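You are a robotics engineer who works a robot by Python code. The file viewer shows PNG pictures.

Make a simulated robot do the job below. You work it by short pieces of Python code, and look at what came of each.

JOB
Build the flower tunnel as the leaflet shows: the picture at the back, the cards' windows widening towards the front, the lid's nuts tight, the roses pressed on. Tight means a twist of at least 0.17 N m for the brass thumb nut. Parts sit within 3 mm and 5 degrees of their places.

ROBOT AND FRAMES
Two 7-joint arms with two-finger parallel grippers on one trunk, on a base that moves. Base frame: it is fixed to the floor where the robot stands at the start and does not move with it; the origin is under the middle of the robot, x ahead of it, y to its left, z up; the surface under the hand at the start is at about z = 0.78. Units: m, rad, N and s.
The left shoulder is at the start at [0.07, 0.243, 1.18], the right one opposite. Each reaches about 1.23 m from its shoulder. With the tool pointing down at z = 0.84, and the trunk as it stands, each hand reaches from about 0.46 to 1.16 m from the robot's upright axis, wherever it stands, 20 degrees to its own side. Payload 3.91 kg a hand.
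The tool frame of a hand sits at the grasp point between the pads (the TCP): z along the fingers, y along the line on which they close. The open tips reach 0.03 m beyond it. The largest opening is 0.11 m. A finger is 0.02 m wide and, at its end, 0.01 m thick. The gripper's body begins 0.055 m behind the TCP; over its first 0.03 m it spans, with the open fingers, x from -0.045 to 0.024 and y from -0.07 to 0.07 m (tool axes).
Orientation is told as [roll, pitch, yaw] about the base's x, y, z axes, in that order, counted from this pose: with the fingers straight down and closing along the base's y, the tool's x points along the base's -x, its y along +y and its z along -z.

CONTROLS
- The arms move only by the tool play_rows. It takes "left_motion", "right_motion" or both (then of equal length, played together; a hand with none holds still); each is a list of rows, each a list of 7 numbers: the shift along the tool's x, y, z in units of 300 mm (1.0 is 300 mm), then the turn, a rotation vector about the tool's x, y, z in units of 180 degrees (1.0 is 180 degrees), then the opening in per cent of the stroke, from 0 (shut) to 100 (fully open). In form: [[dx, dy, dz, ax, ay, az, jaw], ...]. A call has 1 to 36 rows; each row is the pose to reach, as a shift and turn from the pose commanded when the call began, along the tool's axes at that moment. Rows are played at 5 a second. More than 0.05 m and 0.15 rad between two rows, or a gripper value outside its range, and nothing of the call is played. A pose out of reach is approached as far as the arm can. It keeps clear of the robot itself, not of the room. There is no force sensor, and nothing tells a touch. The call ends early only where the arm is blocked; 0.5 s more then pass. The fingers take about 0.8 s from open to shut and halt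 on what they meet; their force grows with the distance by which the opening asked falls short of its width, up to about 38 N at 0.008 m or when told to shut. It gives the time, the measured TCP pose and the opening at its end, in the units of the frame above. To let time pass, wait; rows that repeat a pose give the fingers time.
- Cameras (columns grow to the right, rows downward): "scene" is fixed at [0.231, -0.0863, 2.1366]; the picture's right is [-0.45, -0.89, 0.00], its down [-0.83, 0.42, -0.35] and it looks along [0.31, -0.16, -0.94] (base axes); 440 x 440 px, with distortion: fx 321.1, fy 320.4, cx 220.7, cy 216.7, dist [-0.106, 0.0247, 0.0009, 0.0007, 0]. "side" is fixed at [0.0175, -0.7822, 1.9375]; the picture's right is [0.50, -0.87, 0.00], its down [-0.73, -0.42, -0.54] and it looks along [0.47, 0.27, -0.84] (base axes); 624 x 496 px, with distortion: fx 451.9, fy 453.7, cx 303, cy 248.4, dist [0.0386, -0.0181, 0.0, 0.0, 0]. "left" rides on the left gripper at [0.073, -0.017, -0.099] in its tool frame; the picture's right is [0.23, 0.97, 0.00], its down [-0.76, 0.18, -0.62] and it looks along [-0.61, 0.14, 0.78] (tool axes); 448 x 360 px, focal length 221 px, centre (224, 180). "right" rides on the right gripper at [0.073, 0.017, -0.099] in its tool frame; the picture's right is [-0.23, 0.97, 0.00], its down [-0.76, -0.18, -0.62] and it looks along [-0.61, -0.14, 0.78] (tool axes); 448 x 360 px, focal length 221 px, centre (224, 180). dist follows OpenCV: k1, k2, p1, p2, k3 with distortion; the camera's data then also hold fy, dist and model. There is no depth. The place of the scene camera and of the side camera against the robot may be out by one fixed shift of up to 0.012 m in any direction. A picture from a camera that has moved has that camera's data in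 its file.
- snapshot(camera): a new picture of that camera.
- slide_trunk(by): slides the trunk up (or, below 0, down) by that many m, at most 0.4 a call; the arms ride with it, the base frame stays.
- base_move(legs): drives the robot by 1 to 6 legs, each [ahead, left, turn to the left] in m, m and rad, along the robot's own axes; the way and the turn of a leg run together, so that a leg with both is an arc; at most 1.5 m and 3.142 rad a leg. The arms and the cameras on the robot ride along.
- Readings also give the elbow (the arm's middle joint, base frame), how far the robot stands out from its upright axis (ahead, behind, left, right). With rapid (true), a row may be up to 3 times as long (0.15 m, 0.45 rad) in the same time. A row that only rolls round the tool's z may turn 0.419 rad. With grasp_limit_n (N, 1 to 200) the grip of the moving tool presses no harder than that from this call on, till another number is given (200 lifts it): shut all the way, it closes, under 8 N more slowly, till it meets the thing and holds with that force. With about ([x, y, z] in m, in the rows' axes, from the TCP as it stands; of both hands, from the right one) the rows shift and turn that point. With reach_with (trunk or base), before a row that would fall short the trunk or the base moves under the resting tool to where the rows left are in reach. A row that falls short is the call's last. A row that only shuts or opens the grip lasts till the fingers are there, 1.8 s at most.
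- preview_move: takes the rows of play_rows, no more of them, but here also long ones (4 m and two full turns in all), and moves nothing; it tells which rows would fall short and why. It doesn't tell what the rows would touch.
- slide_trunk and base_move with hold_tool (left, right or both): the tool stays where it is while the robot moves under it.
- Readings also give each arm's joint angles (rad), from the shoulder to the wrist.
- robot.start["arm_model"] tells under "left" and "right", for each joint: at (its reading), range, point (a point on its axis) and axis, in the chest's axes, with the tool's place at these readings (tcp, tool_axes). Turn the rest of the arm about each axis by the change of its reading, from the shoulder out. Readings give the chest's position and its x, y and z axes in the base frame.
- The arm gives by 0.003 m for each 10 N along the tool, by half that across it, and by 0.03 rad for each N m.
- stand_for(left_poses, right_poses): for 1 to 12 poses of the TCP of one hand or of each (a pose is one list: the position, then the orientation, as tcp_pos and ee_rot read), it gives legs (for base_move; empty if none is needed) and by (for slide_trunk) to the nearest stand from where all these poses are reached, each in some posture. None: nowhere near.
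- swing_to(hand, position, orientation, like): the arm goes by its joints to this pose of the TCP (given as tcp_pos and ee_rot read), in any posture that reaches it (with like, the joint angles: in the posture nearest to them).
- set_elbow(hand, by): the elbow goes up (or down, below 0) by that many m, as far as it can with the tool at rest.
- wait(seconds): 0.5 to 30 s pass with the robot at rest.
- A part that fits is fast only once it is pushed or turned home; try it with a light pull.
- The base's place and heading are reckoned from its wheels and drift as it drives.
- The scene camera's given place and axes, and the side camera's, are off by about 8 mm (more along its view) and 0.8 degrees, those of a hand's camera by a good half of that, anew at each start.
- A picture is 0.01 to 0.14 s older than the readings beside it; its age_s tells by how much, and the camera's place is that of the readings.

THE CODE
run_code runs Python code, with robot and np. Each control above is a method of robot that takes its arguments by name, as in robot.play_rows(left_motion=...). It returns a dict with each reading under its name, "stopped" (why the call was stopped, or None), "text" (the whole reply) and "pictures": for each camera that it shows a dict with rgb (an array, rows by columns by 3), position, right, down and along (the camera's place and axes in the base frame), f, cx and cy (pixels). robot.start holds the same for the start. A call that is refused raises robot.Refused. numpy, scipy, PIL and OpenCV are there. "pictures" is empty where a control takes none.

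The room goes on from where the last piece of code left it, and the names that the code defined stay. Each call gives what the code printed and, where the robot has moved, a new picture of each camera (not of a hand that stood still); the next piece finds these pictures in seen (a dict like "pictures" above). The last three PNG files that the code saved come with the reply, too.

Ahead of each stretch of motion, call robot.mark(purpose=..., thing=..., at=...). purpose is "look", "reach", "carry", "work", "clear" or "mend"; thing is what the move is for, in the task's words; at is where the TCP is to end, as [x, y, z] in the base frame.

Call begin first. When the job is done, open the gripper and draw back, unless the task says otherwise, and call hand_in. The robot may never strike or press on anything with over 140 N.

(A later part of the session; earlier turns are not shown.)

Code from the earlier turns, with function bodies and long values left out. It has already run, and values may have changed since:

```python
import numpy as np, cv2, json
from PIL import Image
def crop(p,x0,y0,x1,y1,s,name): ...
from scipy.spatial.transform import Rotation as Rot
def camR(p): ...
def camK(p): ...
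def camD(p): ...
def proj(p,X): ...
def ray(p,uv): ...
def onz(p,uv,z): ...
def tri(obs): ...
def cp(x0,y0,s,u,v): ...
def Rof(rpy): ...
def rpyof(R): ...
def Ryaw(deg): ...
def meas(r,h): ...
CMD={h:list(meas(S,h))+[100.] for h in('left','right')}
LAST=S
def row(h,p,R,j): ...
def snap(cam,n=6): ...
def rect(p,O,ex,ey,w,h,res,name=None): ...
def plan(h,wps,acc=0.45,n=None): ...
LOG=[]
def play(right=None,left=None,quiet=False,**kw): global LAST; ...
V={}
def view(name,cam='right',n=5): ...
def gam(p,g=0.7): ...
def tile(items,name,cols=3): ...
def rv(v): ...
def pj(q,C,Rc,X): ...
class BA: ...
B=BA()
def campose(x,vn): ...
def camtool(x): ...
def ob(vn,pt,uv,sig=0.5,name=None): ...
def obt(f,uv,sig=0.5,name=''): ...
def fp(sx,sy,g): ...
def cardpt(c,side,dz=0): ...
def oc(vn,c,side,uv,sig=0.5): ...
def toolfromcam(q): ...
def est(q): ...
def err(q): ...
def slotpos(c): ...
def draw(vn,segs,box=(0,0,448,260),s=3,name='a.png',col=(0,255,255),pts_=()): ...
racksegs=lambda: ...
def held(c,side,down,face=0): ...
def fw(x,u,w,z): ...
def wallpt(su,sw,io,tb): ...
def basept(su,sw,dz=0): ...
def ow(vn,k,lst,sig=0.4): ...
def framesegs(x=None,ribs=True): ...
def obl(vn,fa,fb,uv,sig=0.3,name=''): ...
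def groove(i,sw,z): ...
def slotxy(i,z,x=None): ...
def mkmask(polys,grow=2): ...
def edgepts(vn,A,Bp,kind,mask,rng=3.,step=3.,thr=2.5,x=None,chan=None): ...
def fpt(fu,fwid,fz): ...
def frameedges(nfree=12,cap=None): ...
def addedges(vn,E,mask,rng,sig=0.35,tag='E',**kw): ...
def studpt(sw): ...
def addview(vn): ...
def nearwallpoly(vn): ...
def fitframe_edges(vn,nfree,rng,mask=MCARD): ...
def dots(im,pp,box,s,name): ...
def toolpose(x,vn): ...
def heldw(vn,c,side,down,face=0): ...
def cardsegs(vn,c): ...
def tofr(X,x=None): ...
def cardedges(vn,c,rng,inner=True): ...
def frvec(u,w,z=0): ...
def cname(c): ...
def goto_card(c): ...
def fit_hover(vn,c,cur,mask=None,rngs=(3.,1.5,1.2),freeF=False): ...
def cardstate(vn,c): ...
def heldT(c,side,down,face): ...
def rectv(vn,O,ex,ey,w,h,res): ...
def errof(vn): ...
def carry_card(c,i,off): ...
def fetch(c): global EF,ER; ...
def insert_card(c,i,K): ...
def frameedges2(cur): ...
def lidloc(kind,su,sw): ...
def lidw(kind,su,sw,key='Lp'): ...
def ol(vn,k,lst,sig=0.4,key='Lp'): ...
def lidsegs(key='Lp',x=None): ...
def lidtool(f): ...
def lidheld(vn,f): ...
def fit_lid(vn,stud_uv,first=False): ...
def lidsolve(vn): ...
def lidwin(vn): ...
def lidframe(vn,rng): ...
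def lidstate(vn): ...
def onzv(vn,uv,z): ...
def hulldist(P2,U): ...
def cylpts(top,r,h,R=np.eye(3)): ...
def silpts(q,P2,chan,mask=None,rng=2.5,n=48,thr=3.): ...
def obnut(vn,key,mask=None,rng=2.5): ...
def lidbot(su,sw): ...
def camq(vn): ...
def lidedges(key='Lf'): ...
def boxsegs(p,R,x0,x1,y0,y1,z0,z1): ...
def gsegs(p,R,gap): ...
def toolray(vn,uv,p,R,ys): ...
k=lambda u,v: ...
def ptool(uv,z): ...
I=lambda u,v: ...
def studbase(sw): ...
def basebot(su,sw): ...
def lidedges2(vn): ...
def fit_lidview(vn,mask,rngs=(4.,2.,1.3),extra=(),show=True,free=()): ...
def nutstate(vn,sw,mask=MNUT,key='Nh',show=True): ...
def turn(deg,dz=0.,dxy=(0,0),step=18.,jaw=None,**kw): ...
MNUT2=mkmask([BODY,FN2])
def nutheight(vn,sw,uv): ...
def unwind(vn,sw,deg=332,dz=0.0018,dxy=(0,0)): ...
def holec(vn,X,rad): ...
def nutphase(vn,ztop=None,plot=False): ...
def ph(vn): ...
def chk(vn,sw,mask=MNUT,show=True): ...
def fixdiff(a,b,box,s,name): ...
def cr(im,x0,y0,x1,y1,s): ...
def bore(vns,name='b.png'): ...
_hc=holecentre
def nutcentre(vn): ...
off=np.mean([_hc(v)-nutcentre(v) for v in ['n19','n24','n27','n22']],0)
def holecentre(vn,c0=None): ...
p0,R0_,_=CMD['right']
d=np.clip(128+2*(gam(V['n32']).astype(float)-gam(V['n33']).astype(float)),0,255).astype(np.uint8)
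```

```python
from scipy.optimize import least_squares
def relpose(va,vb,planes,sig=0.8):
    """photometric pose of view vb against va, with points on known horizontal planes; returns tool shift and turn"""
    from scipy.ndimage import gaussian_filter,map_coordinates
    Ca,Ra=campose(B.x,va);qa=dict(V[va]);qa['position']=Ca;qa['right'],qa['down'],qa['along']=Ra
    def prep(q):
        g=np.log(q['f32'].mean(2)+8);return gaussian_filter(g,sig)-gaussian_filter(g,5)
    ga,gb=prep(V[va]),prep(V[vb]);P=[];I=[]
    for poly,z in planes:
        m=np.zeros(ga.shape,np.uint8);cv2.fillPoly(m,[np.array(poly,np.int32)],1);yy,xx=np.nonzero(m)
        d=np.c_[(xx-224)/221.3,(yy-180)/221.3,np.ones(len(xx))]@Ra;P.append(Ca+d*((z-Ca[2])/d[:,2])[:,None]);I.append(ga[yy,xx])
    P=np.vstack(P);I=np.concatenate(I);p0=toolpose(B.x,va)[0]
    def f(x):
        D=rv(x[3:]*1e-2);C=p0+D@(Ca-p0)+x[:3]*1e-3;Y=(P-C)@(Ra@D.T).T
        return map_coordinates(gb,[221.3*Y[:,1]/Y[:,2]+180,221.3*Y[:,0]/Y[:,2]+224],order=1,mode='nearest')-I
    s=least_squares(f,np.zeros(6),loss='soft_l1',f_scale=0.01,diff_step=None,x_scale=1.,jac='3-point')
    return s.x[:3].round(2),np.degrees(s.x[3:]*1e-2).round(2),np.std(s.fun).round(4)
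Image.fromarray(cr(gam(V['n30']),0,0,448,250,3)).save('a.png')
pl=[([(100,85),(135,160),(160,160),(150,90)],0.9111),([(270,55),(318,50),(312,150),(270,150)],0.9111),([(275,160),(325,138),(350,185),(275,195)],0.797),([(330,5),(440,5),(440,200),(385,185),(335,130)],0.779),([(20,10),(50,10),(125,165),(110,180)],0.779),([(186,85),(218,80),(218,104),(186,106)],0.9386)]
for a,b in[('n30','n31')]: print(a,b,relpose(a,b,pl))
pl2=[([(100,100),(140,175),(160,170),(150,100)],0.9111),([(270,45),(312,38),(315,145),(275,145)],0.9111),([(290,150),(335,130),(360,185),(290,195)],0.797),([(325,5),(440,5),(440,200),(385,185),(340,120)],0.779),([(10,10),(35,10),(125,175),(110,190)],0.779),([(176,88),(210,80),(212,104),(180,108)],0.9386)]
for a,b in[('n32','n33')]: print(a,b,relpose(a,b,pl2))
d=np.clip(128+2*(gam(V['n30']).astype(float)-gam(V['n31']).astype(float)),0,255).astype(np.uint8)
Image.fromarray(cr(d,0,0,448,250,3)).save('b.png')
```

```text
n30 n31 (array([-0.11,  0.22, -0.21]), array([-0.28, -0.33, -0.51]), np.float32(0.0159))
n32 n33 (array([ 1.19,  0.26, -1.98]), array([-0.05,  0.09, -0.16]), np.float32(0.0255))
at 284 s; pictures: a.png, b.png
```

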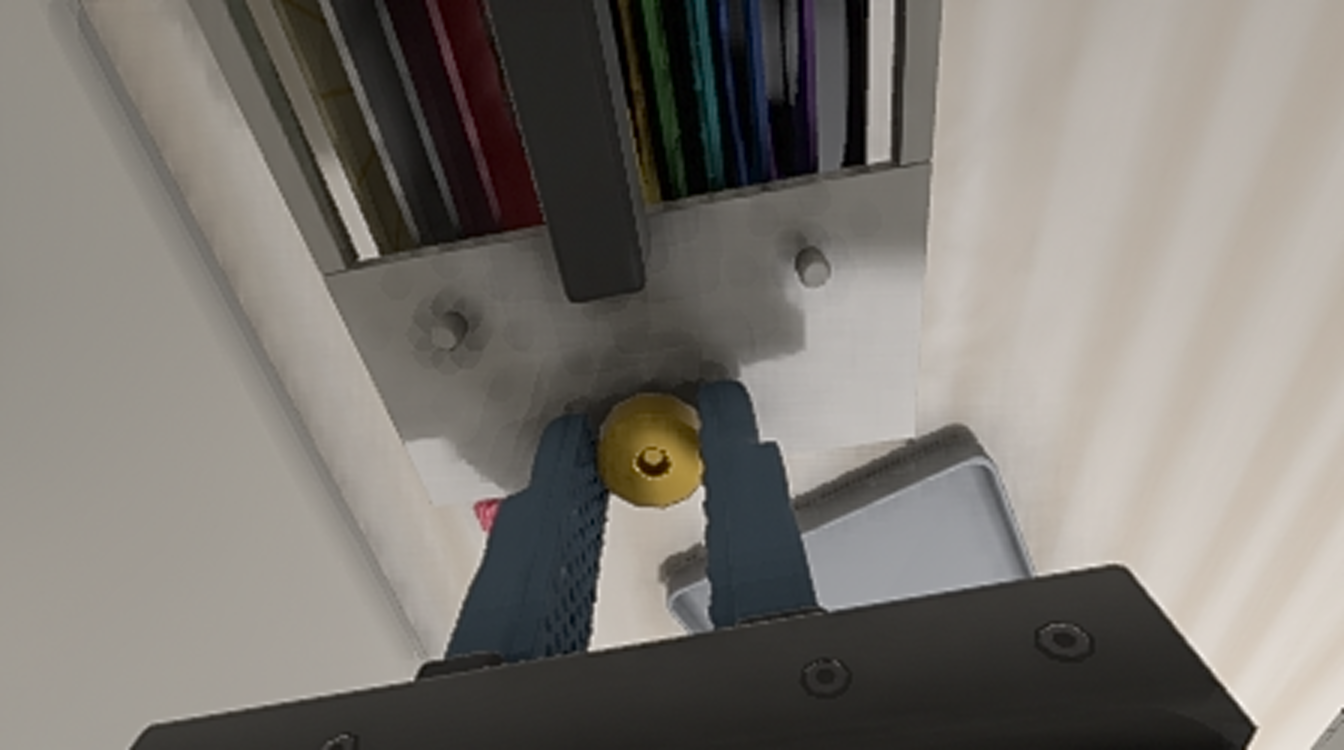

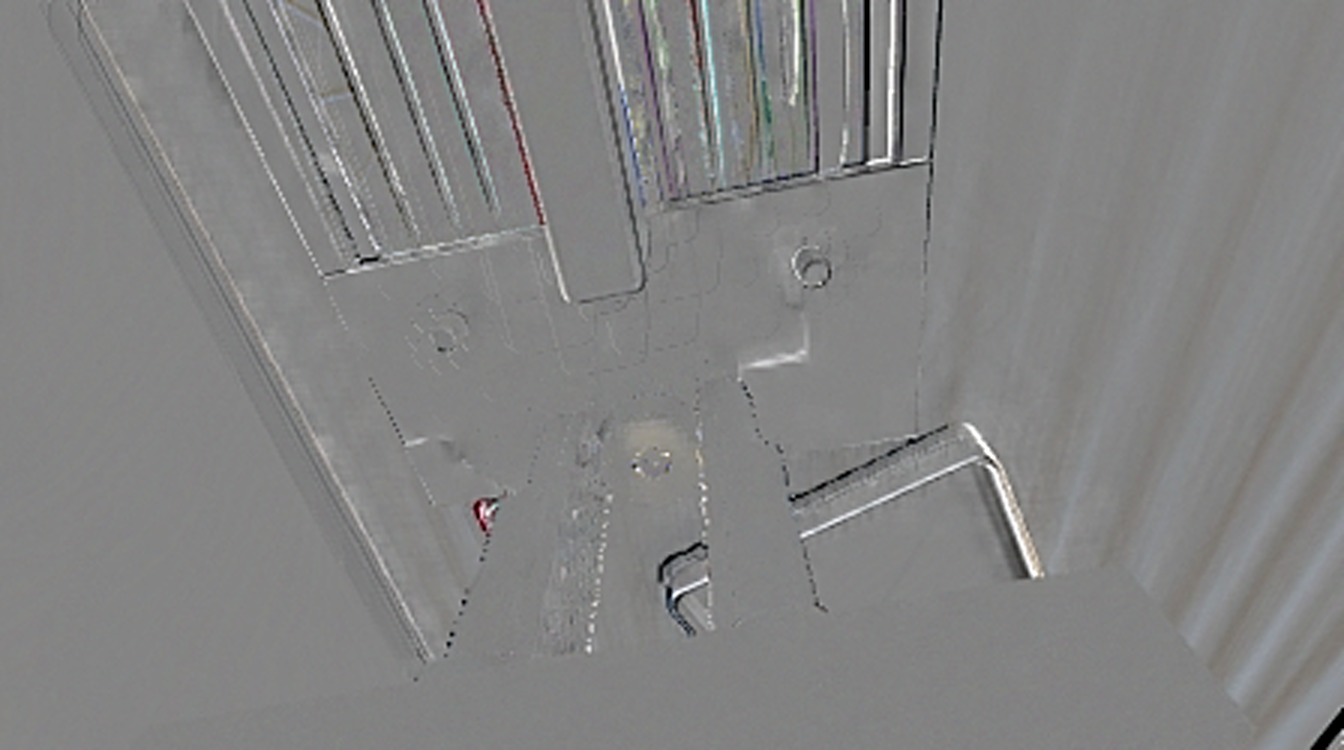

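```python
p0,R0_,_=CMD['right']
R1=rv([0,0,-np.radians(16)])@R0_;p1=p0+[-0.0005,0.0003,0.0015]
play(right=[(p1,R1,32.),(p1,R1,0.)],grasp_limit_n=200)
view('n34',n=10)
turn(12,dz=-0.002,step=6)
view('n35',n=10)
for vn in['n34','n35']:
    p,R=fit_lidview(vn,MNUT2);print(vn,'err',(errof(vn)*1e3).round(1),'rot vs lid',np.degrees(Rot.from_matrix(R@V[vn]['cmd'][1].T).as_rotvec()).round(2));ph(vn)
```

```text
right rows 2 t 285.1 pos [ 0.7631 -0.8653  0.9451] err mm [-2.6  0.5  2.8] roterr deg [-0.23  0.04  0.04] gap 0.0224 q [1.299, 1.246, -1.255, 1.093, -1.677, 1.576, 1.805] elbow [0.2714, -0.7448, 1.1386] chest [0.0071, 0.0003, 1.183]
right rows 2 t 285.9 pos [ 0.7636 -0.8645  0.9446] err mm [-2.1  1.3  4.3] roterr deg [-0.17  0.05  0.86] gap 0.0221 q [1.292, 1.244, -1.248, 1.091, -1.681, 1.578, 2.0] elbow [0.2729, -0.7415, 1.1387] chest [0.0065, -0.0005, 1.1816]
n34 pts 128 rms 0.59 n [ 1.4822 -4.3576 -2.4361 -0.2247 -1.1833 -0.8429] sd [1.677  1.5603 1.5673 0.222  0.2334 0.2089]
n34 err [-2.   0.6  2.6] rot vs lid [-0.14 -0.2  -0.18]
n34 phase [(16.8, 0.048), (7.8, 0.104)]
n35 pts 160 rms 0.58 n [ 0.5646 -2.8994  2.0402 -0.2937 -1.3204 -0.6231] sd [1.6521 1.5618 1.4155 0.2177 0.2482 0.1628]
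n35 err [-1.4  1.3  4.3] rot vs lid [-0.19 -0.07  0.89]
n35 phase [(28.5, 0.027), (3.8, 0.15)]
at 286 s; pictures: scene, right, side, a.png
```

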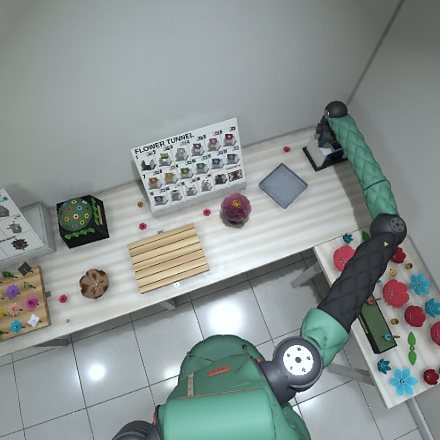

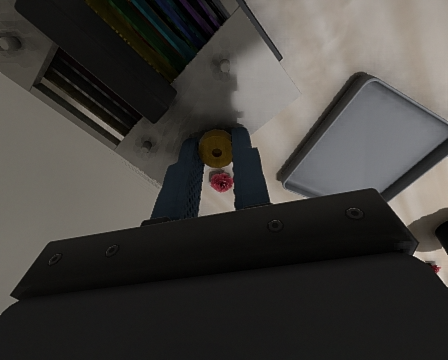

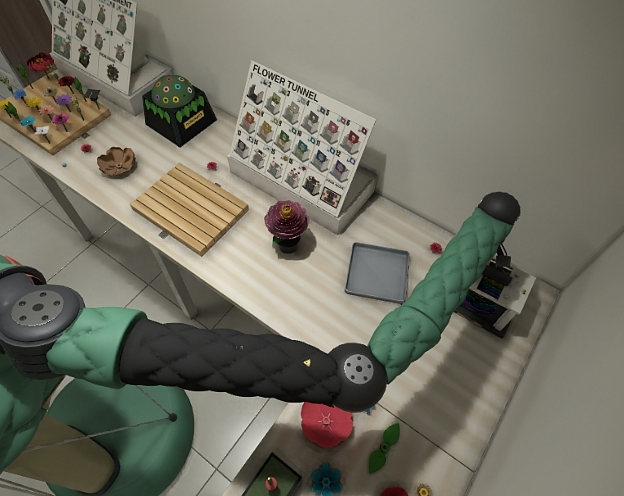

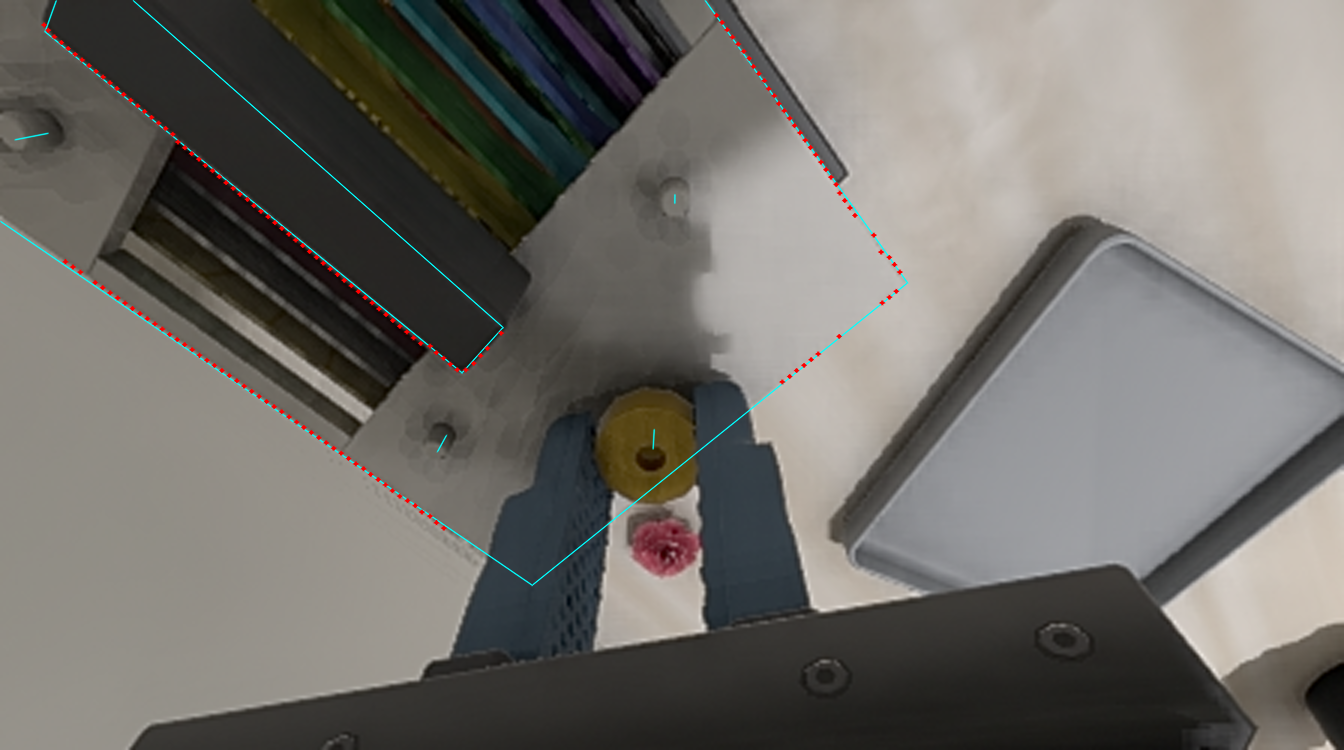

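```python
X=np.array([0.91,-0.02,0.79]);good=[]
for vn,q in V.items():
    try:
        if q['cam']=='right':
            addview(vn)
        C,Rc=campose(B.x,vn)
    except Exception as e: continue
    Y=(X-C)@Rc.T
    if Y[2]>0.05:
        uv=pj(q,C,Rc,X)[0];H,W=q['rgb'].shape[:2]
        if 5<uv[0]<W-5 and 5<uv[1]<H-5 and (q['cam'] not in('right','left') or uv[1]<235-0.12*uv[0]): good.append((vn,q['cam'],uv.round(0),round(Y[2],2),C.round(2)))
for g in good: print(g)
```

```text
('left0', 'left', array([232., 102.]), np.float64(0.44), array([ 0.76, -0.07,  1.23]))
('scene0', 'scene', array([140., 204.]), np.float64(1.46), array([ 0.24, -0.09,  2.13]))
('side0', 'side', array([236., 149.]), np.float64(1.58), array([ 0.02, -0.79,  1.93]))
('r1', 'right', array([345., 159.]), np.float64(0.49), array([ 0.54, -0.13,  1.21]))
('side1', 'side', array([236., 149.]), np.float64(1.58), array([ 0.02, -0.79,  1.93]))
('scene1', 'scene', array([140., 204.]), np.float64(1.46), array([ 0.24, -0.09,  2.13]))
('r2', 'right', array([383.,  61.]), np.float64(0.29), array([0.74, 0.11, 1.11]))
('r3', 'right', array([430.,  76.]), np.float64(0.21), array([0.75, 0.1 , 1.01]))
('r4', 'right', array([426.,  75.]), np.float64(0.21), array([0.75, 0.1 , 1.02]))
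('r5', 'right', array([355.,  50.]), np.float64(0.33), array([0.75, 0.1 , 1.16]))
('side2', 'side', array([236., 149.]), np.float64(1.58), array([ 0.02, -0.79,  1.93]))
('scene2', 'scene', array([140., 204.]), np.float64(1.46), array([ 0.24, -0.09,  2.13]))
('scene3', 'scene', array([140., 204.]), np.float64(1.46), array([ 0.24, -0.09,  2.13]))
('side3', 'side', array([236., 149.]), np.float64(1.58), array([ 0.02, -0.79,  1.93]))
('side4', 'side', array([236., 149.]), np.float64(1.58), array([ 0.02, -0.79,  1.93]))
('scene5', 'scene', array([140., 204.]), np.float64(1.46), array([ 0.24, -0.09,  2.13]))
('side5', 'side', array([236., 149.]), np.float64(1.58), array([ 0.02, -0.79,  1.93]))
('side6', 'side', array([236., 149.]), np.float64(1.58), array([ 0.02, -0.79,  1.93]))
at 286 s; pictures: none, as the robot has not moved
```

```python
Image.fromarray(np.vstack([np.hstack([cr(gam(V['r1']),224,20,448,220,3),cr(gam(V['left0']),130,0,354,200,3)]),np.hstack([cr(gam(V['r2']),224,0,448,200,3),cr(gam(V['r5']),224,0,448,200,3)])])).save('a.png')
Image.fromarray(np.hstack([cr(gam(V['side6']),170,50,320,230,5),cr(gam(V['scene5']),100,100,250,280,5)])).save('b.png')
Image.fromarray(np.hstack([cr(gam(V['r3']),300,0,448,180,5),cr(gam(V['r4']),300,0,448,180,5)])).save('c.png')
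```

```text
at 286 s; pictures: a.png, b.png, c.png
```

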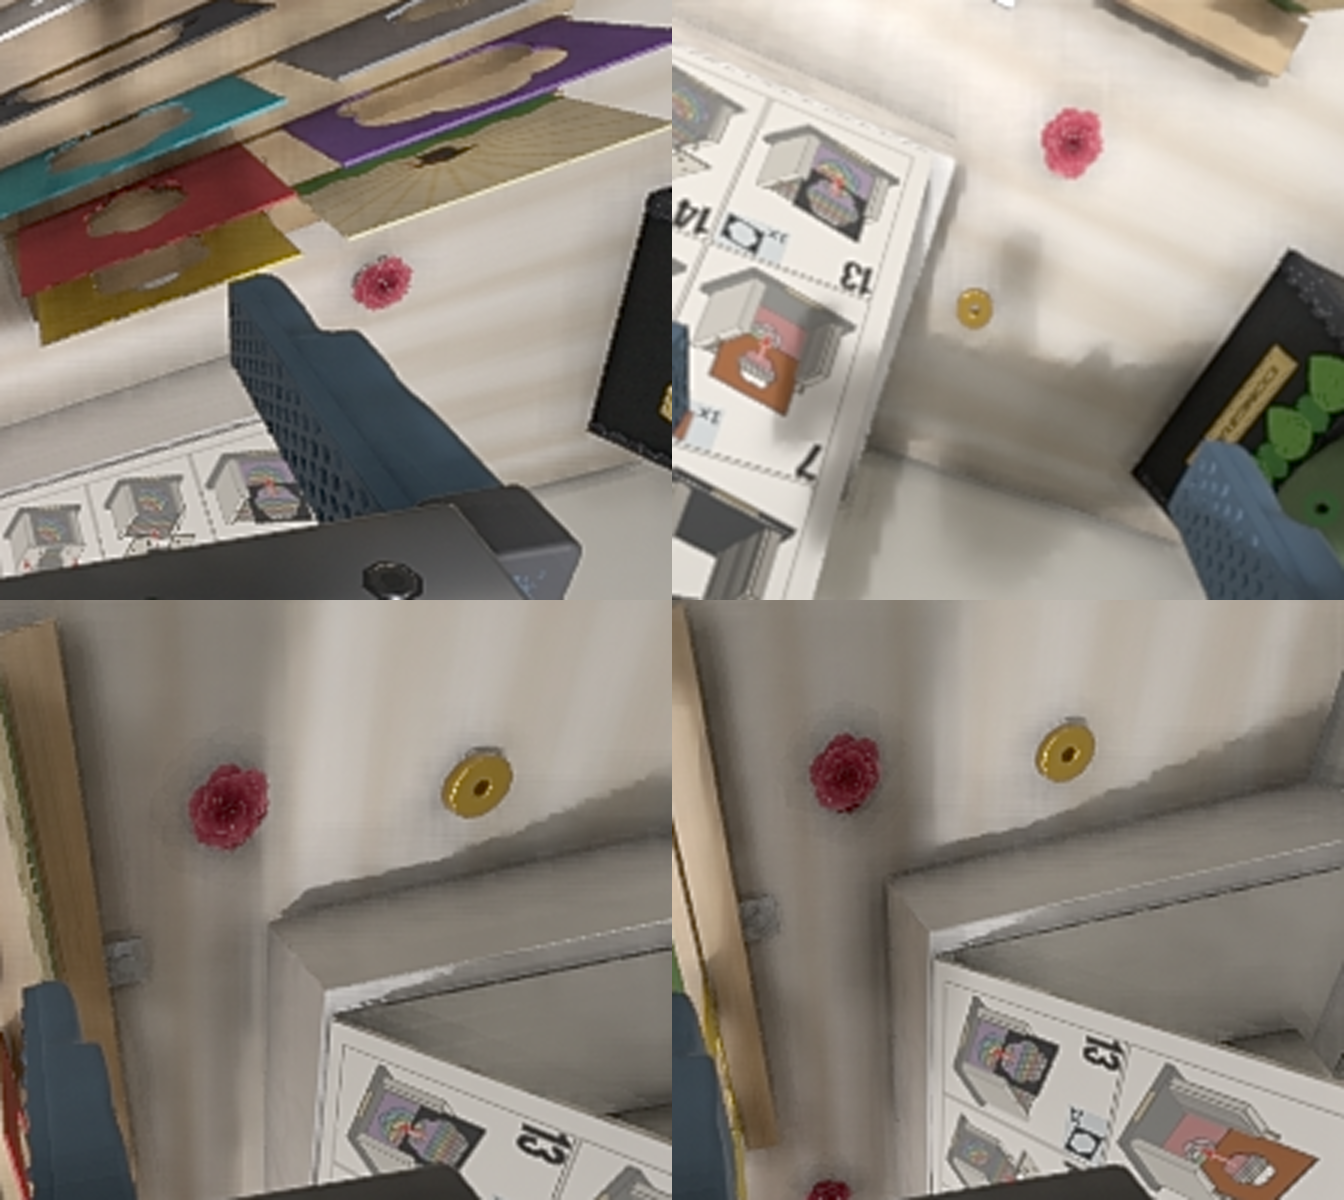

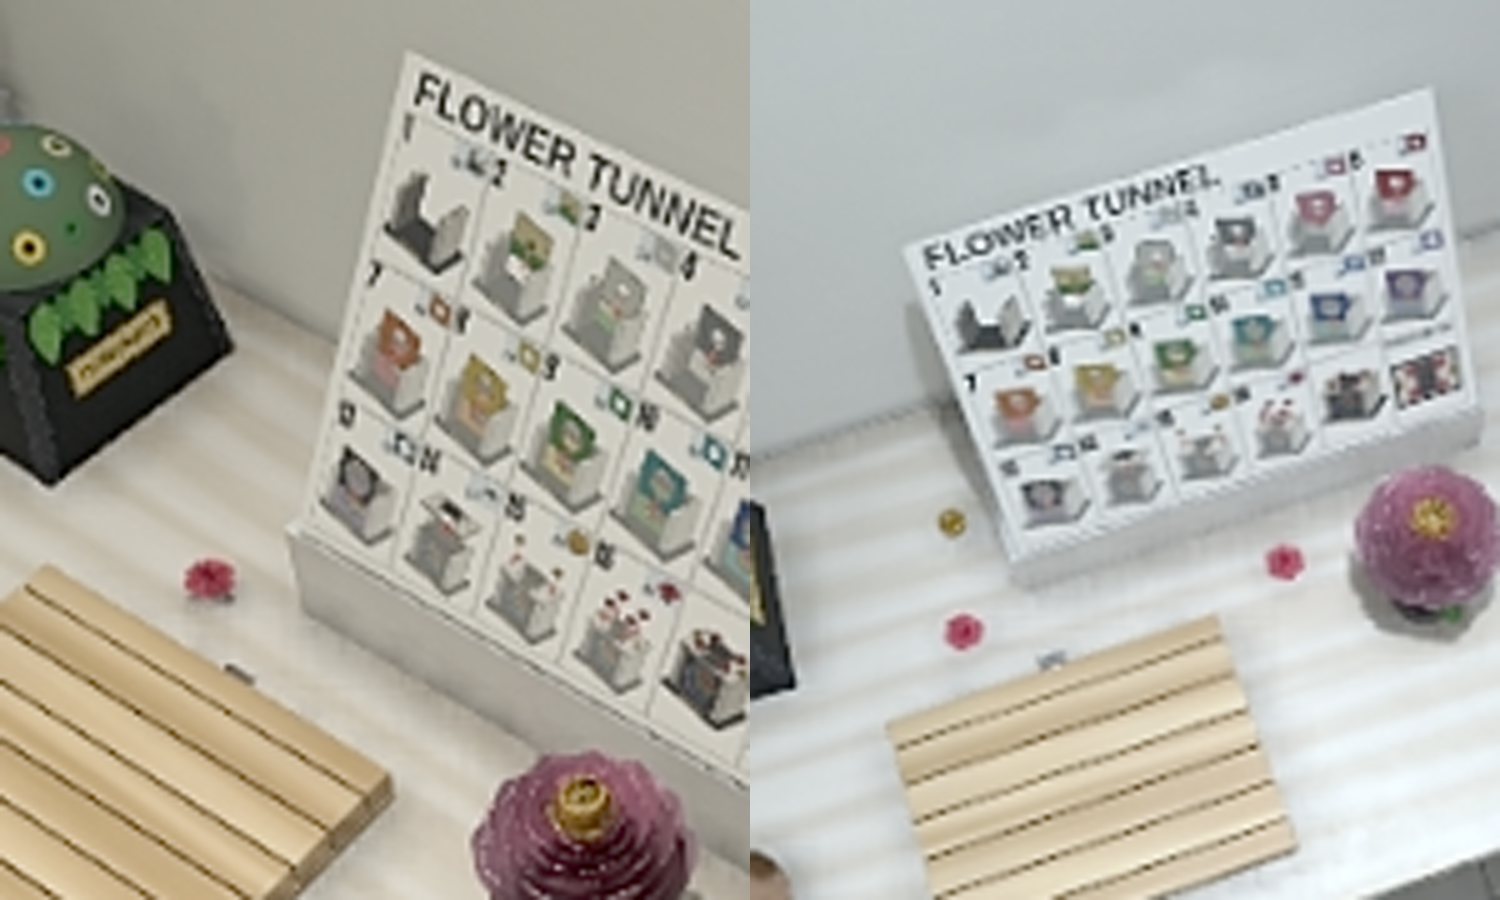

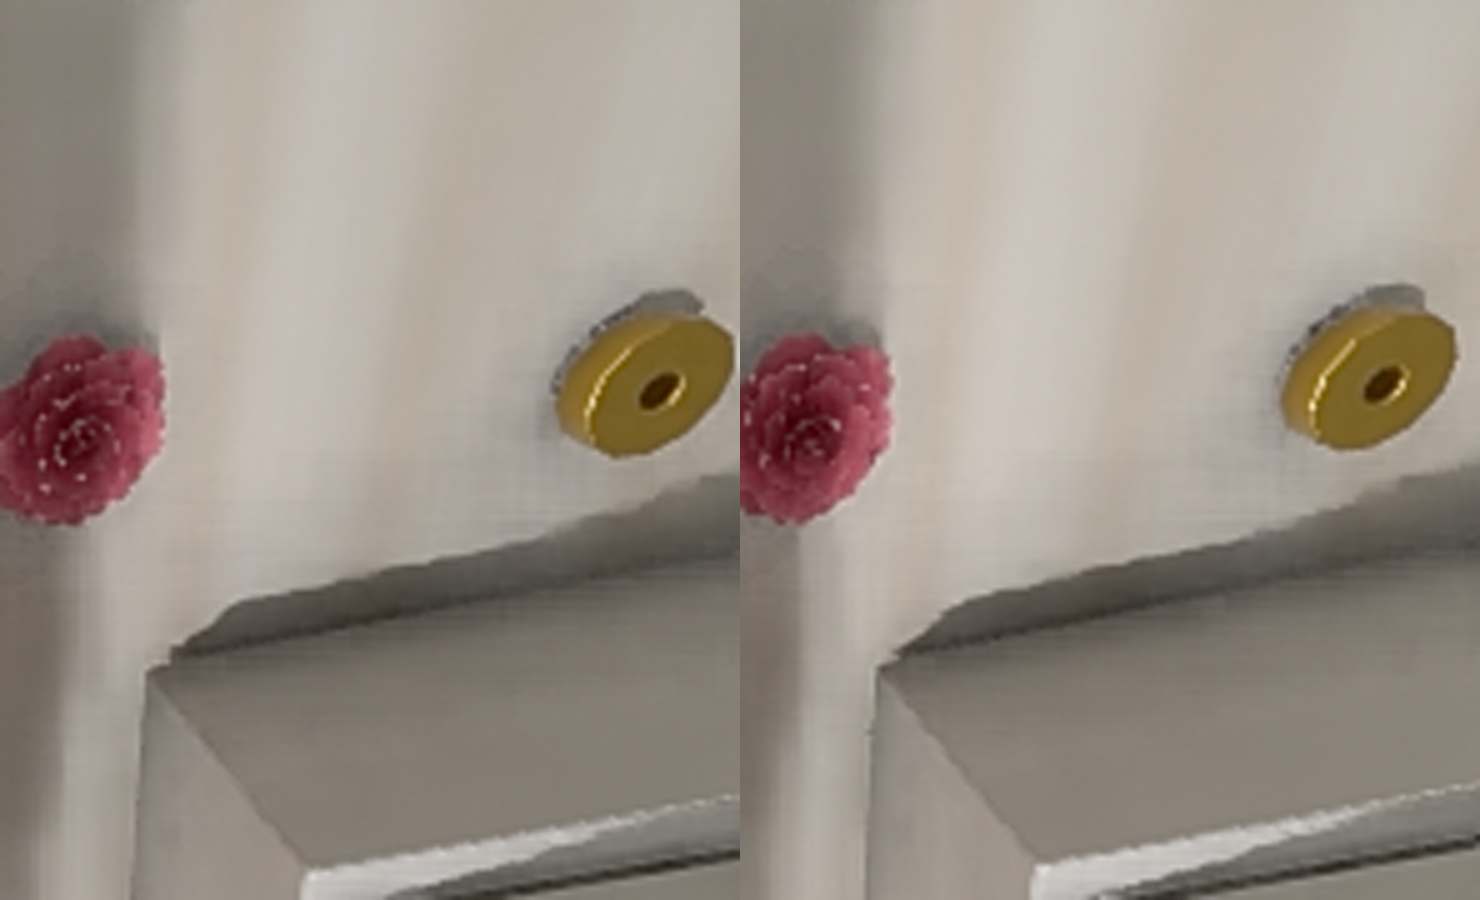

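```python
def T3(d): 
    X,res=tri([(camq(v),np.array(uv,float)) for v,uv in d.items()]);return X,res
PT={}
for n,d in dict(
 pb={'r2':(313.7,107.3),'r5':(295.7,94),'r3':(329.2,133.8),'r4':(327.6,133.6),'side6':(230,172)},
 pt={'r2':(332,130.3),'r5':(309.7,110.7),'r3':(360,173.6),'r4':(358.2,173.2),'side6':(227,155.6)},
 lb={'r2':(334.7,138),'r5':(311.7,119),'side6':(230.2,154.6)},
 lt={'side6':(251,59.6),'scene5':(130.2,149.2)},
 nut={'r2':(384,62.3),'r5':(355.7,51),'r3':(431.4,77.6),'r4':(428.2,76.4),'scene5':(139.8,204)}).items():
    PT[n],res=T3(d);print(n,PT[n].round(4),res)
for v,uv in {'r2':(384,62.3),'r5':(355.7,51),'r3':(431.4,77.6),'r4':(428.2,76.4),'scene5':(139.8,204)}.items(): print(v,onzv(v,uv,0.791).round(4))
print('plinth side bottom edge',[onzv('r5',uv,0.779).round(4) for uv in[(295.7,94),(224+(1310-672)/3,(785-600)/3)]])
print('plinth side top edge',[onzv('r5',uv,PT['pt'][2]).round(4) for uv in[(309.7,110.7),(224+(1340-672)/3,(838-600)/3)]])
print('dome pot base',[onzv('side6',(170+x/5,50+y/5),0.779).round(3) for x,y in[(52,487),(233,350)]])
am=robot.start['arm_model']['right'];print(am)
```

```text
pb [ 0.8199 -0.0561  0.7811] [array([-0.6, -0. ]), array([ 0.3, -0.3]), array([0.4, 0.6]), array([-0.5, -0.2]), array([ 0.1, -0.1])]
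pt [ 0.8197 -0.0564  0.8574] [array([-0.1, -0.4]), array([-0.2,  0.4]), array([1.2, 0.8]), array([ 0.3, -0.5]), array([-0.1,  0.2])]
lb [ 0.8215 -0.0668  0.8633] [array([1. , 0.6]), array([ 1.3, -0.2]), array([-0.6,  0.7])]
lt [ 0.9672 -0.0862  1.1255] [array([-0.2,  0.2]), array([-0. , -0.2])]
nut [ 0.9095 -0.0205  0.7935] [array([-0.2, -0.4]), array([0.4, 0.2]), array([0.9, 0.1]), array([-0.5, -0. ]), array([0. , 0.1])]
r2 [[ 0.9112 -0.0221  0.791 ]]
r5 [[ 0.91   -0.0208  0.791 ]]
r3 [[ 0.9106 -0.0214  0.791 ]]
r4 [[ 0.9118 -0.0221  0.791 ]]
scene5 [[ 0.9114 -0.0204  0.791 ]]
plinth side bottom edge [array([[ 0.8197, -0.0572,  0.779 ]]), array([[ 1.0337, -0.084 ,  0.779 ]])]
plinth side top edge [array([[ 0.8199, -0.0559,  0.8574]]), array([[ 0.992 , -0.0752,  0.8574]])]
dome pot base [array([[0.832, 0.163, 0.779]]), array([[1.01 , 0.133, 0.779]])]
{'at': [0.75538, 1.81951, -0.57666, 2.11255, -1.32121, 1.63607, -2.74697], 'range': [[-1.15192, 2.96706], [-0.40143, 2.56563], [-2.56563, 2.56563], [0.03491, 2.51327], [-2.86234, 2.86234], [-2.00713, 2.00713], [-3.00197, 3.00197]], 'point': [[0.0607, -0.1509, 0.0019], [0.0607, -0.2375, 0.0022], [0.0331, -0.3947, 0.0317], [0.0047, -0.7662, 0.108], [0.1648, -0.7381, 0.1297], [0.4771, -0.6073, 0.1554], [0.4779, -0.6077, 0.1004]], 'axis': [[0.0, -1.0, 0.0042], [-0.7227, -0.0029, -0.6912], [-0.1702, -0.9685, 0.1819], [-0.1675, 0.2104, 0.9632], [0.9197, 0.3851, 0.0759], [-0.3854, 0.9227, -0.0122], [0.0145, -0.0071, -0.9999]], 'slides': [False, False, False, False, False, False, False], 'tcp': [0.4798, -0.6087, -0.0346], 'tool_axes': [[-0.9999, -0.0012, -0.0145], [-0.0011, 1.0, -0.0071], [0.0145, -0.0071, -0.9999]]}
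at 286 s; pictures: none, as the robot has not moved
```

```python
view('side7','side',10);view('scene7','scene',10);view('left7','left',8)
def fk(q,chest,cax=np.eye(3),h='right'):
    am=robot.start['arm_model'][h];R=np.eye(3);t=np.zeros(3);pts=[];axs=[]
    for i in range(7):
        P=R@np.array(am['point'][i])+t;a=R@np.array(am['axis'][i]);pts.append(P);axs.append(a)
        D=rv(a/np.linalg.norm(a)*(q[i]-am['at'][i]));R=D@R;t=D@(t-P)+P
    pts.append(R@np.array(am['tcp'])+t);A=np.array(cax).T
    return np.array([A@p+chest for p in pts]),np.array([A@a for a in axs])
Pj,Ax=fk(LAST['right_joint angles'],LAST['chest position'],LAST['chest axes']);print(Pj.round(3),Ax.round(2))
ims=[]
for vn,box,s in(('side7',(430,170,550,290),6),('scene7',(290,85,380,175),8)):
    C,Rc=campose(B.x,vn);q=V[vn];im=cr(gam(q),*box,s)
    t=lambda X:((pj(q,C,Rc,X)-box[:2]+.5)*s-.5)
    W=Pj[5];a=np.linspace(0,2*np.pi,60);d=(W-C)/np.linalg.norm(W-C);e1=np.cross(d,[0,0,1]);e1/=np.linalg.norm(e1);e2=np.cross(d,e1)
    for r in(0.04,0.05):
        u=t(W+r*(np.outer(np.cos(a),e1)+np.outer(np.sin(a),e2)));cv2.polylines(im,[u.astype(np.int32)],True,(255,255,0),1)
    u=t(np.array([W-0.05*Ax[5],W+0.05*Ax[5]])).astype(int);cv2.line(im,tuple(map(int,u[0])),tuple(map(int,u[1])),(255,0,0),1)
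    u=t(Pj[[4,5,6,7]]);cv2.polylines(im,[u.astype(np.int32)],False,(0,255,255),1)
    ims.append(im)
Image.fromarray(np.hstack(ims)).save('a.png')
Image.fromarray(cr(gam(V['left7']),0,0,448,360,2)).save('b.png')
print(PT['lb'],PT['lt'])
```

```text
[[ 0.067 -0.151  1.183]
 [ 0.067 -0.238  1.184]
 [ 0.117 -0.392  1.17 ]
 [ 0.27  -0.739  1.141]
 [ 0.421 -0.802  1.139]
 [ 0.756 -0.859  1.144]
 [ 0.756 -0.859  1.089]
 [ 0.757 -0.861  0.954]] [[ 0.   -1.    0.  ]
 [-0.27 -0.   -0.96]
 [ 0.31 -0.95 -0.08]
 [-0.03 -0.1   0.99]
 [ 0.99 -0.17  0.01]
 [ 0.17  0.99 -0.01]
 [ 0.01 -0.01 -1.  ]]
[ 0.8215 -0.0668  0.8633] [ 0.9672 -0.0862  1.1255]
at 286 s; pictures: a.png, b.png
```

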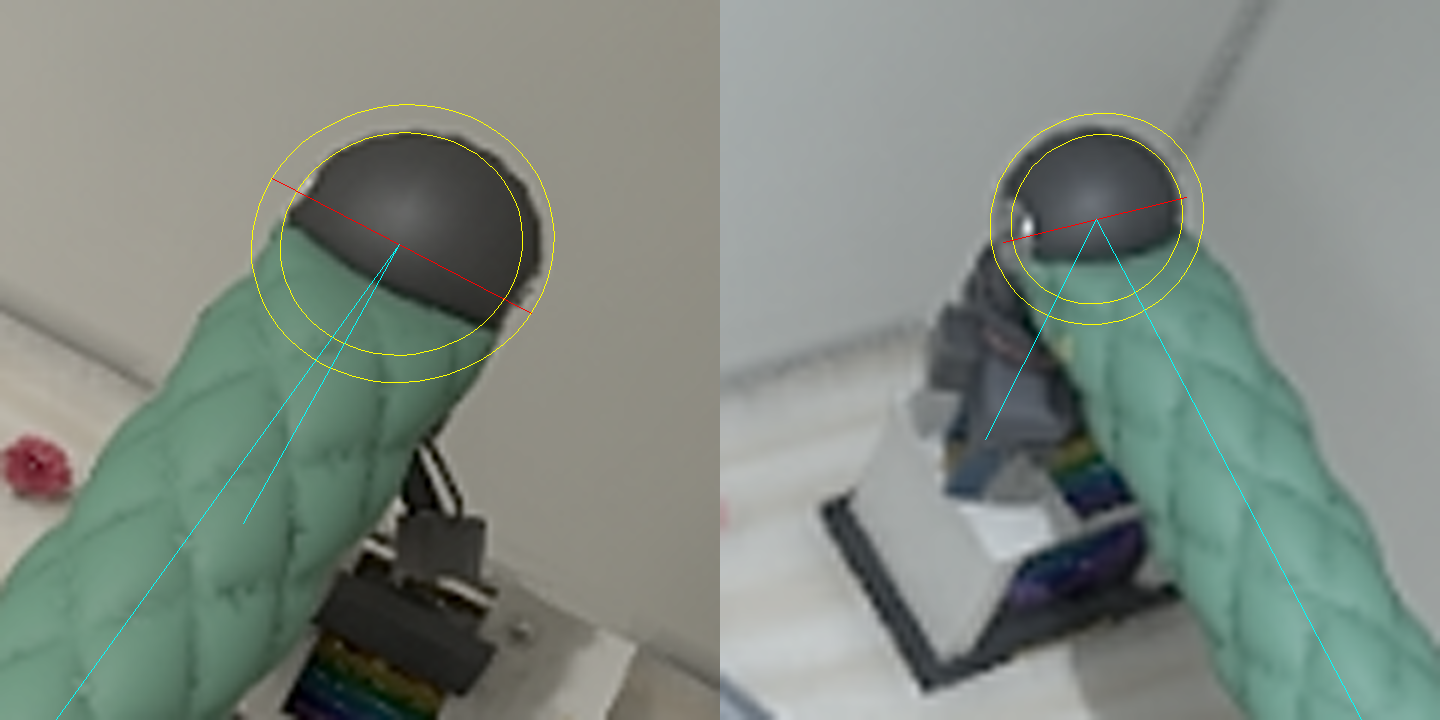

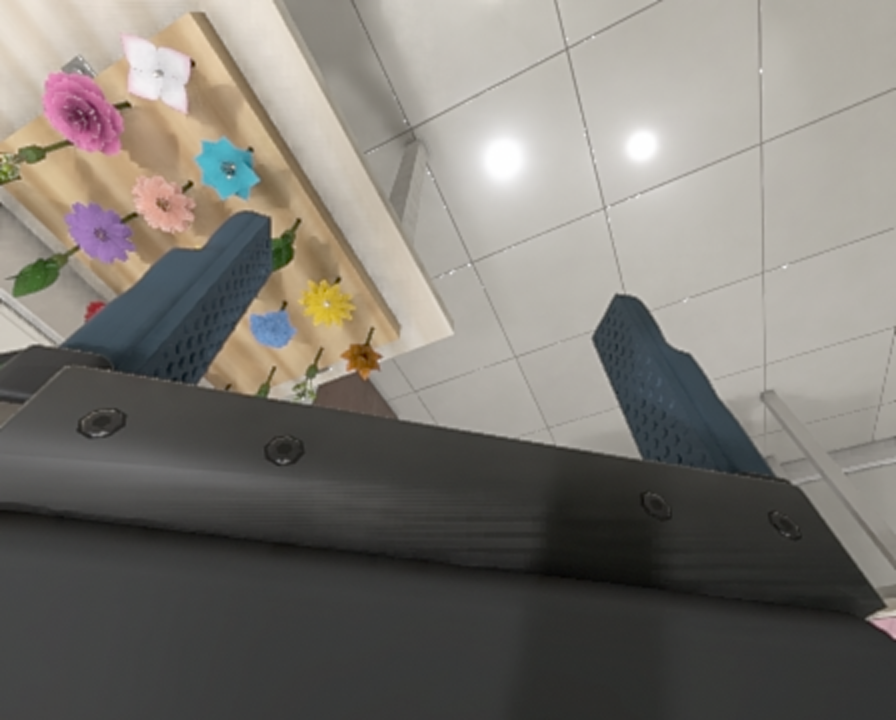

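```python
PT['rt'],res=T3({'side6':(376,114.5),'scene5':(236,117.2)});print(PT['rt'],res)
ra=np.radians(-6.8);ex=np.array([np.cos(ra),np.sin(ra),0]);ey=np.array([-np.sin(ra),np.cos(ra),0]);ez=np.array([0,0,1.])
LW=np.linalg.norm(PT['rt']-PT['lt']);print('leaflet width',LW,(PT['rt']-PT['lt'])/LW)
def dbox(P,o,A,lo,hi):
    Y=(P-o)@np.array(A).T;return np.linalg.norm(np.maximum(np.maximum(np.array(lo)-Y,Y-np.array(hi)),0),axis=1)
up=PT['lt']-PT['lb'];LH=np.linalg.norm(up);up=up-ey*(up@ey);up/=np.linalg.norm(up);ln=np.cross(ey,up)
def dcyl(P,c,r,z1): return np.hypot(np.maximum(np.linalg.norm(P[:,:2]-c,axis=1)-r,0),np.maximum(P[:,2]-z1,0))
OBS={'leaflet':lambda P:dbox(P,PT['lb'],[ey,up,ln],[-LW,0,-0.003],[0,LH,0.003]),
     'plinth':lambda P:dbox(P,PT['pb'],[ex,ey,ez],[0,-LW-0.02,0],[0.22,0,0.078]),
     'dahlia':lambda P:dcyl(P,np.array([0.659,-0.376]),0.06,0.956),
     'pot':lambda P:dbox(P,np.array([0.832,0.163,0.779]),[ex,ey,ez],[0,0,0],[0.18,0.18,0.19]),
     'backwall':lambda P:(np.array([1.0337,-0.084,0])-P)@ex,
     'rightwall':lambda P:(P-np.array([0.7527,-1.0125,0]))@ey+0.098}
def boxpts(lo,hi,n=(4,6,4)): return np.array(np.meshgrid(*[np.linspace(a,b,k) for a,b,k in zip(lo,hi,n)])).reshape(3,-1).T
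def handpts(jaw):
    g=0.11*jaw/200
    return {'finger':np.vstack([boxpts([-.01,s*g,-.055],[.01,s*(g+.017),.006],(2,2,4)) for s in(1,-1)]+[boxpts([-.01,s*g,.006],[.01,s*(g+.01),.03],(2,2,3)) for s in(1,-1)]),
            'housing':boxpts([-.026,-.066,-.135],[.026,.066,-.055],(3,9,6)),'bump':boxpts([-.045,-.015,-.092],[-.024,.015,-.061],(2,3,3)),
            'camera':boxpts([.05,-.005,-.135],[.098,.043,-.085],(3,3,3))}
def elbowguess(W,S,lift=0.):
    d=W-S;L=np.linalg.norm(d);a=(0.543**2-0.5**2+L*L)/(2*L);r=np.sqrt(max(0.543**2-a*a,0));u=d/L;o=np.cross(u,ez);o/=np.linalg.norm(o);w=np.cross(o,u)
    return S+a*u+r*(o*np.cos(lift)+w*np.sin(lift))
def clear(p,R,jaw,elbow=None,S=None):
    out={};S=np.array([0.067,-0.238,1.184]) if S is None else S
    parts={k:(p+v@R.T,0) for k,v in handpts(jaw).items()};W=p-0.19*R[:,2];E=elbowguess(W,S) if elbow is None else np.array(elbow)
    parts['wrist']=(np.linspace(p-0.135*R[:,2],W,5),0.044);parts['forearm']=(np.linspace(W,E,60)[3:],0.05)
    for o,f in OBS.items():
        out[o]=min((f(P).min()-r,k) for k,(P,r) in parts.items())
    return out
def clearpath(rows,**kw):
    best={}
    for i,(p,R,j) in enumerate(rows):
        for o,(d,k) in clear(p,R,j,**kw).items():
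            if o not in best or d<best[o][0]: best[o]=(d,k,i)
    return {o:(round(float(d)*1e3),k,i) for o,(d,k,i) in best.items() if d<0.12}
def Rtilt(yaw,t): return Ryaw(yaw)@rv([0,np.radians(-t),0])
G=np.array([0.910,-0.021,0.788])
for yaw,t in[(-97,0),(-97,10),(-80,12),(-70,12),(-60,12),(-70,10)]:
    R=Rtilt(yaw,t);p=G-0.0265*R[:,2];print(yaw,t,(-R[:,2]).round(2),clearpath([(p-s*R[:,2],R,36) for s in np.linspace(0,0.15,16)]))
print([(l[1].round(2),fk(l[6],l[7])[0][3].round(2)) for l in LOG if l[0]=='right' and l[1][1]>-0.15][-4:])
```

```text
[ 0.9135 -0.5007  1.1364] [array([-1.1,  1.2]), array([ 0.1, -1.1])]
leaflet width 0.4180637704469765 [-0.1286 -0.9914  0.0261]
-97 0 [-0. -0.  1.] {'leaflet': (-22, 'forearm', 0), 'plinth': (16, 'bump', 0), 'dahlia': (64, 'forearm', 0), 'pot': (75, 'camera', 0), 'backwall': (64, 'housing', 0)}
-97 10 [0.02 0.17 0.98] {'leaflet': (-2, 'forearm', 0), 'plinth': (28, 'bump', 0), 'dahlia': (70, 'forearm', 0), 'pot': (41, 'camera', 7), 'backwall': (64, 'housing', 15)}
-80 12 [-0.04  0.2   0.98] {'leaflet': (8, 'forearm', 0), 'plinth': (23, 'housing', 0), 'dahlia': (69, 'forearm', 0), 'pot': (28, 'camera', 5), 'backwall': (65, 'housing', 0)}
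-70 12 [-0.07  0.2   0.98] {'leaflet': (10, 'forearm', 0), 'plinth': (16, 'housing', 0), 'dahlia': (67, 'forearm', 0), 'pot': (30, 'camera', 10), 'backwall': (68, 'housing', 0)}
-60 12 [-0.1   0.18  0.98] {'leaflet': (12, 'forearm', 0), 'plinth': (14, 'housing', 0), 'dahlia': (66, 'forearm', 0), 'pot': (36, 'camera', 10), 'backwall': (72, 'housing', 0)}
-70 10 [-0.06  0.16  0.98] {'leaflet': (5, 'forearm', 0), 'plinth': (15, 'housing', 0), 'dahlia': (67, 'forearm', 0), 'pot': (36, 'camera', 7), 'backwall': (66, 'housing', 0)}
[(array([ 0.63, -0.11,  0.91]), array([ 0.47, -0.58,  1.1 ])), (array([0.59, 0.04, 0.91]), array([ 0.55, -0.45,  1.08])), (array([0.69, 0.03, 0.91]), array([ 0.56, -0.45,  1.09])), (array([ 0.6 , -0.11,  0.91]), array([ 0.47, -0.59,  1.11]))]
at 286 s; pictures: none, as the robot has not moved
```

```python
OBS['pot']=lambda P:np.minimum(dbox(P,np.array([0.832,0.163,0.779]),[ex,ey,ez],[0,0,0],[0.18,0.18,0.05]),dbox(P,np.array([0.832,0.163,0.779]),[ex,ey,ez],[0.012,0.012,0],[0.168,0.168,0.19]))
for t in(16,20,24):
  for yaw in(-70,-60,-50,-40,-30):
    R=Rtilt(yaw,t);p=G-0.0265*R[:,2];print(yaw,t,clearpath([(p-s*R[:,2],R,36) for s in np.linspace(0,0.10,11)]))
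print(elbowguess(np.array([0.69,0.03,1.10]),np.array([0.067,-0.238,1.184])))
```

```text
-70 16 {'leaflet': (19, 'forearm', 0), 'plinth': (20, 'housing', 0), 'dahlia': (68, 'forearm', 0), 'pot': (28, 'camera', 6), 'backwall': (70, 'housing', 0)}
-60 16 {'leaflet': (20, 'housing', 2), 'plinth': (15, 'housing', 0), 'dahlia': (65, 'forearm', 0), 'pot': (36, 'camera', 9), 'backwall': (76, 'housing', 0)}
-50 16 {'leaflet': (13, 'housing', 2), 'plinth': (14, 'housing', 0), 'dahlia': (63, 'forearm', 0), 'pot': (48, 'camera', 9), 'backwall': (83, 'housing', 0)}
-40 16 {'leaflet': (7, 'housing', 0), 'plinth': (8, 'housing', 0), 'dahlia': (61, 'forearm', 0), 'pot': (67, 'camera', 6), 'backwall': (92, 'housing', 0)}
-30 16 {'leaflet': (1, 'housing', 3), 'plinth': (4, 'housing', 0), 'dahlia': (59, 'forearm', 0), 'pot': (93, 'camera', 8), 'backwall': (102, 'housing', 0)}
-70 20 {'leaflet': (28, 'forearm', 0), 'plinth': (23, 'finger', 0), 'dahlia': (68, 'forearm', 0), 'pot': (14, 'camera', 7), 'backwall': (73, 'housing', 0)}
-60 20 {'leaflet': (24, 'housing', 1), 'plinth': (17, 'housing', 0), 'dahlia': (65, 'forearm', 0), 'pot': (23, 'camera', 10), 'backwall': (80, 'housing', 0)}
-50 20 {'leaflet': (17, 'housing', 1), 'plinth': (14, 'housing', 0), 'dahlia': (62, 'forearm', 0), 'pot': (38, 'camera', 10), 'backwall': (88, 'housing', 0)}
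-40 20 {'leaflet': (10, 'housing', 4), 'plinth': (8, 'housing', 0), 'dahlia': (59, 'forearm', 0), 'pot': (65, 'camera', 7), 'backwall': (97, 'housing', 0)}
-30 20 {'leaflet': (4, 'housing', 2), 'plinth': (5, 'housing', 0), 'dahlia': (56, 'forearm', 0), 'pot': (87, 'housing', 7), 'backwall': (107, 'housing', 0)}
-70 24 {'leaflet': (36, 'housing', 0), 'plinth': (23, 'finger', 0), 'dahlia': (67, 'forearm', 0), 'pot': (0, 'camera', 8), 'backwall': (76, 'housing', 0)}
-60 24 {'leaflet': (27, 'housing', 0), 'plinth': (19, 'finger', 0), 'dahlia': (64, 'forearm', 0), 'pot': (9, 'camera', 8), 'backwall': (83, 'housing', 0)}
-50 24 {'leaflet': (20, 'housing', 0), 'plinth': (14, 'housing', 0), 'dahlia': (60, 'forearm', 0), 'pot': (33, 'camera', 8), 'backwall': (92, 'housing', 0)}
-40 24 {'leaflet': (13, 'housing', 3), 'plinth': (9, 'housing', 0), 'dahlia': (57, 'forearm', 0), 'pot': (64, 'camera', 5), 'backwall': (102, 'housing', 0)}
-30 24 {'leaflet': (6, 'housing', 1), 'plinth': (3, 'housing', 0), 'dahlia': (53, 'forearm', 0), 'pot': (81, 'housing', 8), 'backwall': (109, 'finger', 0)}
[ 0.5638 -0.4523  1.138 ]
at 286 s; pictures: none, as the robot has not moved
```

```python
p0,R0_,_=CMD['right'];print(p0,np.degrees(rpyof(R0_)))
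Rg=Rtilt(-70,18);pg=G-0.0265*Rg[:,2];upd=(ez-Rg[:,2]);upd/=upd[2]
ERRN=np.array([-0.003,0.001,0.0015])
hov=pg+0.075*upd-ERRN
CM0=[p0.copy(),R0_.copy(),_];CMD['right'][2]=36.
wps=[dict(p=p0+[0,0.002,0.055],yaw=-303,v=0.12,r=0.03),
     dict(p=[0.725,-0.60,1.05],yaw=-225,r=0.1),
     dict(p=[0.70,-0.25,1.05],yaw=-135,r=0.1),
     dict(p=[0.76,-0.01,1.01],R=Rtilt(-78,10),r=0.08),
     dict(p=hov+0.04*upd+[-0.025,0,0],R=Rg,r=0.03,v=0.18),
     dict(p=hov,R=Rg,v=0.12)]
rows_=plan('right',wps);CMD['right']=CM0
rows_=[(p0,R0_,36.)]+rows_
print(len(rows_),clearpath(rows_))
for i in range(0,len(rows_),3): print(i,rows_[i][0].round(3),clearpath([rows_[i]]))
r=robot.preview_move(right_motion=[row('right',*x) for x in rows_[:36]]);print(r['text'][:900])
```

```text
[ 0.7657 -0.8658  0.9403] [ 0.  0. 55.]
39 {'leaflet': (41, 'housing', 38), 'plinth': (33, 'finger', 38), 'dahlia': (64, 'finger', 22), 'pot': (32, 'camera', 38), 'backwall': (74, 'housing', 38)}
0 [ 0.766 -0.866  0.94 ] {'backwall': (103, 'housing', 0)}
3 [ 0.764 -0.854  0.992] {'backwall': (106, 'housing', 0)}
6 [ 0.753 -0.784  1.012] {}
9 [ 0.741 -0.703  1.029] {}
12 [ 0.73  -0.621  1.042] {}
15 [ 0.72  -0.532  1.049] {'leaflet': (101, 'finger', 0), 'dahlia': (103, 'finger', 0)}
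18 [ 0.713 -0.439  1.05 ] {'leaflet': (98, 'camera', 0), 'dahlia': (64, 'finger', 0)}
21 [ 0.707 -0.346  1.05 ] {'leaflet': (107, 'camera', 0), 'dahlia': (64, 'finger', 0)}
24 [ 0.708 -0.253  1.046] {'dahlia': (80, 'finger', 0)}
27 [ 0.724 -0.153  1.034] {'leaflet': (114, 'finger', 0)}
30 [ 0.751 -0.057  1.016] {'leaflet': (92, 'finger', 0)}
33 [ 0.812 -0.005  0.973] {'leaflet': (61, 'finger', 0), 'plinth': (95, 'finger', 0), 'pot': (88, 'camera', 0)}
36 [0.887 0.001 0.914] {'leaflet': (48, 'bump', 0), 'plinth': (45, 'finger', 0), 'pot': (39, 'camera', 0), 'backwall': (94, 'housing', 0)}
right hand would fall short: row 27, 28, 29, 30, 31, 32, 33, 34, 35, 36 (row 27: joint 3, 7 at its end (1 is at the shoulder); short by 0.017 m and 3.107 rad; another posture of the arm reaches the last pose; with reach_with the robot looks for a place from which the rows are in reach)
at 286 s; pictures: scene, side
```

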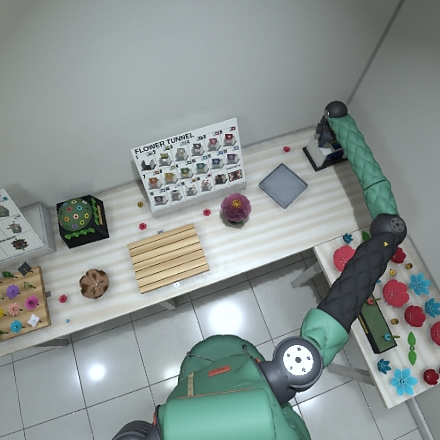

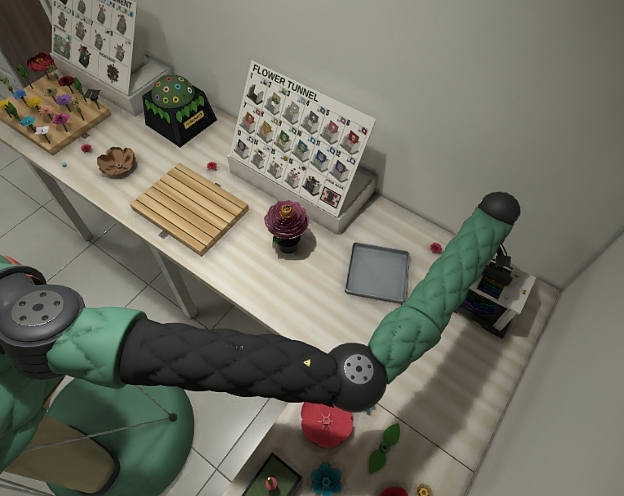

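```python
def rowsu(h,seq):
    out=[];prev=np.zeros(3)
    for x in seq:
        r=row(h,*x);v=np.array(r[3:6]);n=np.linalg.norm(v)
        if n>1e-9:
            c=[v/n*(n+2*k) for k in(-1,0,1)];v=min(c,key=lambda a:np.linalg.norm(a-prev))
        prev=v;out.append(r[:3]+[float(a) for a in v]+r[6:])
    return out
def prev(seq,h='right'):
    if len(seq)>36: seq=[seq[int(round(i))] for i in np.linspace(0,len(seq)-1,36)]
    print(robot.preview_move(**{h+'_motion':rowsu(h,seq)})['text'][:700])
prev(rows_+[(pg-ERRN,Rg,36.)])
```

```text
every row is in reach
at 286 s; pictures: scene, side
```

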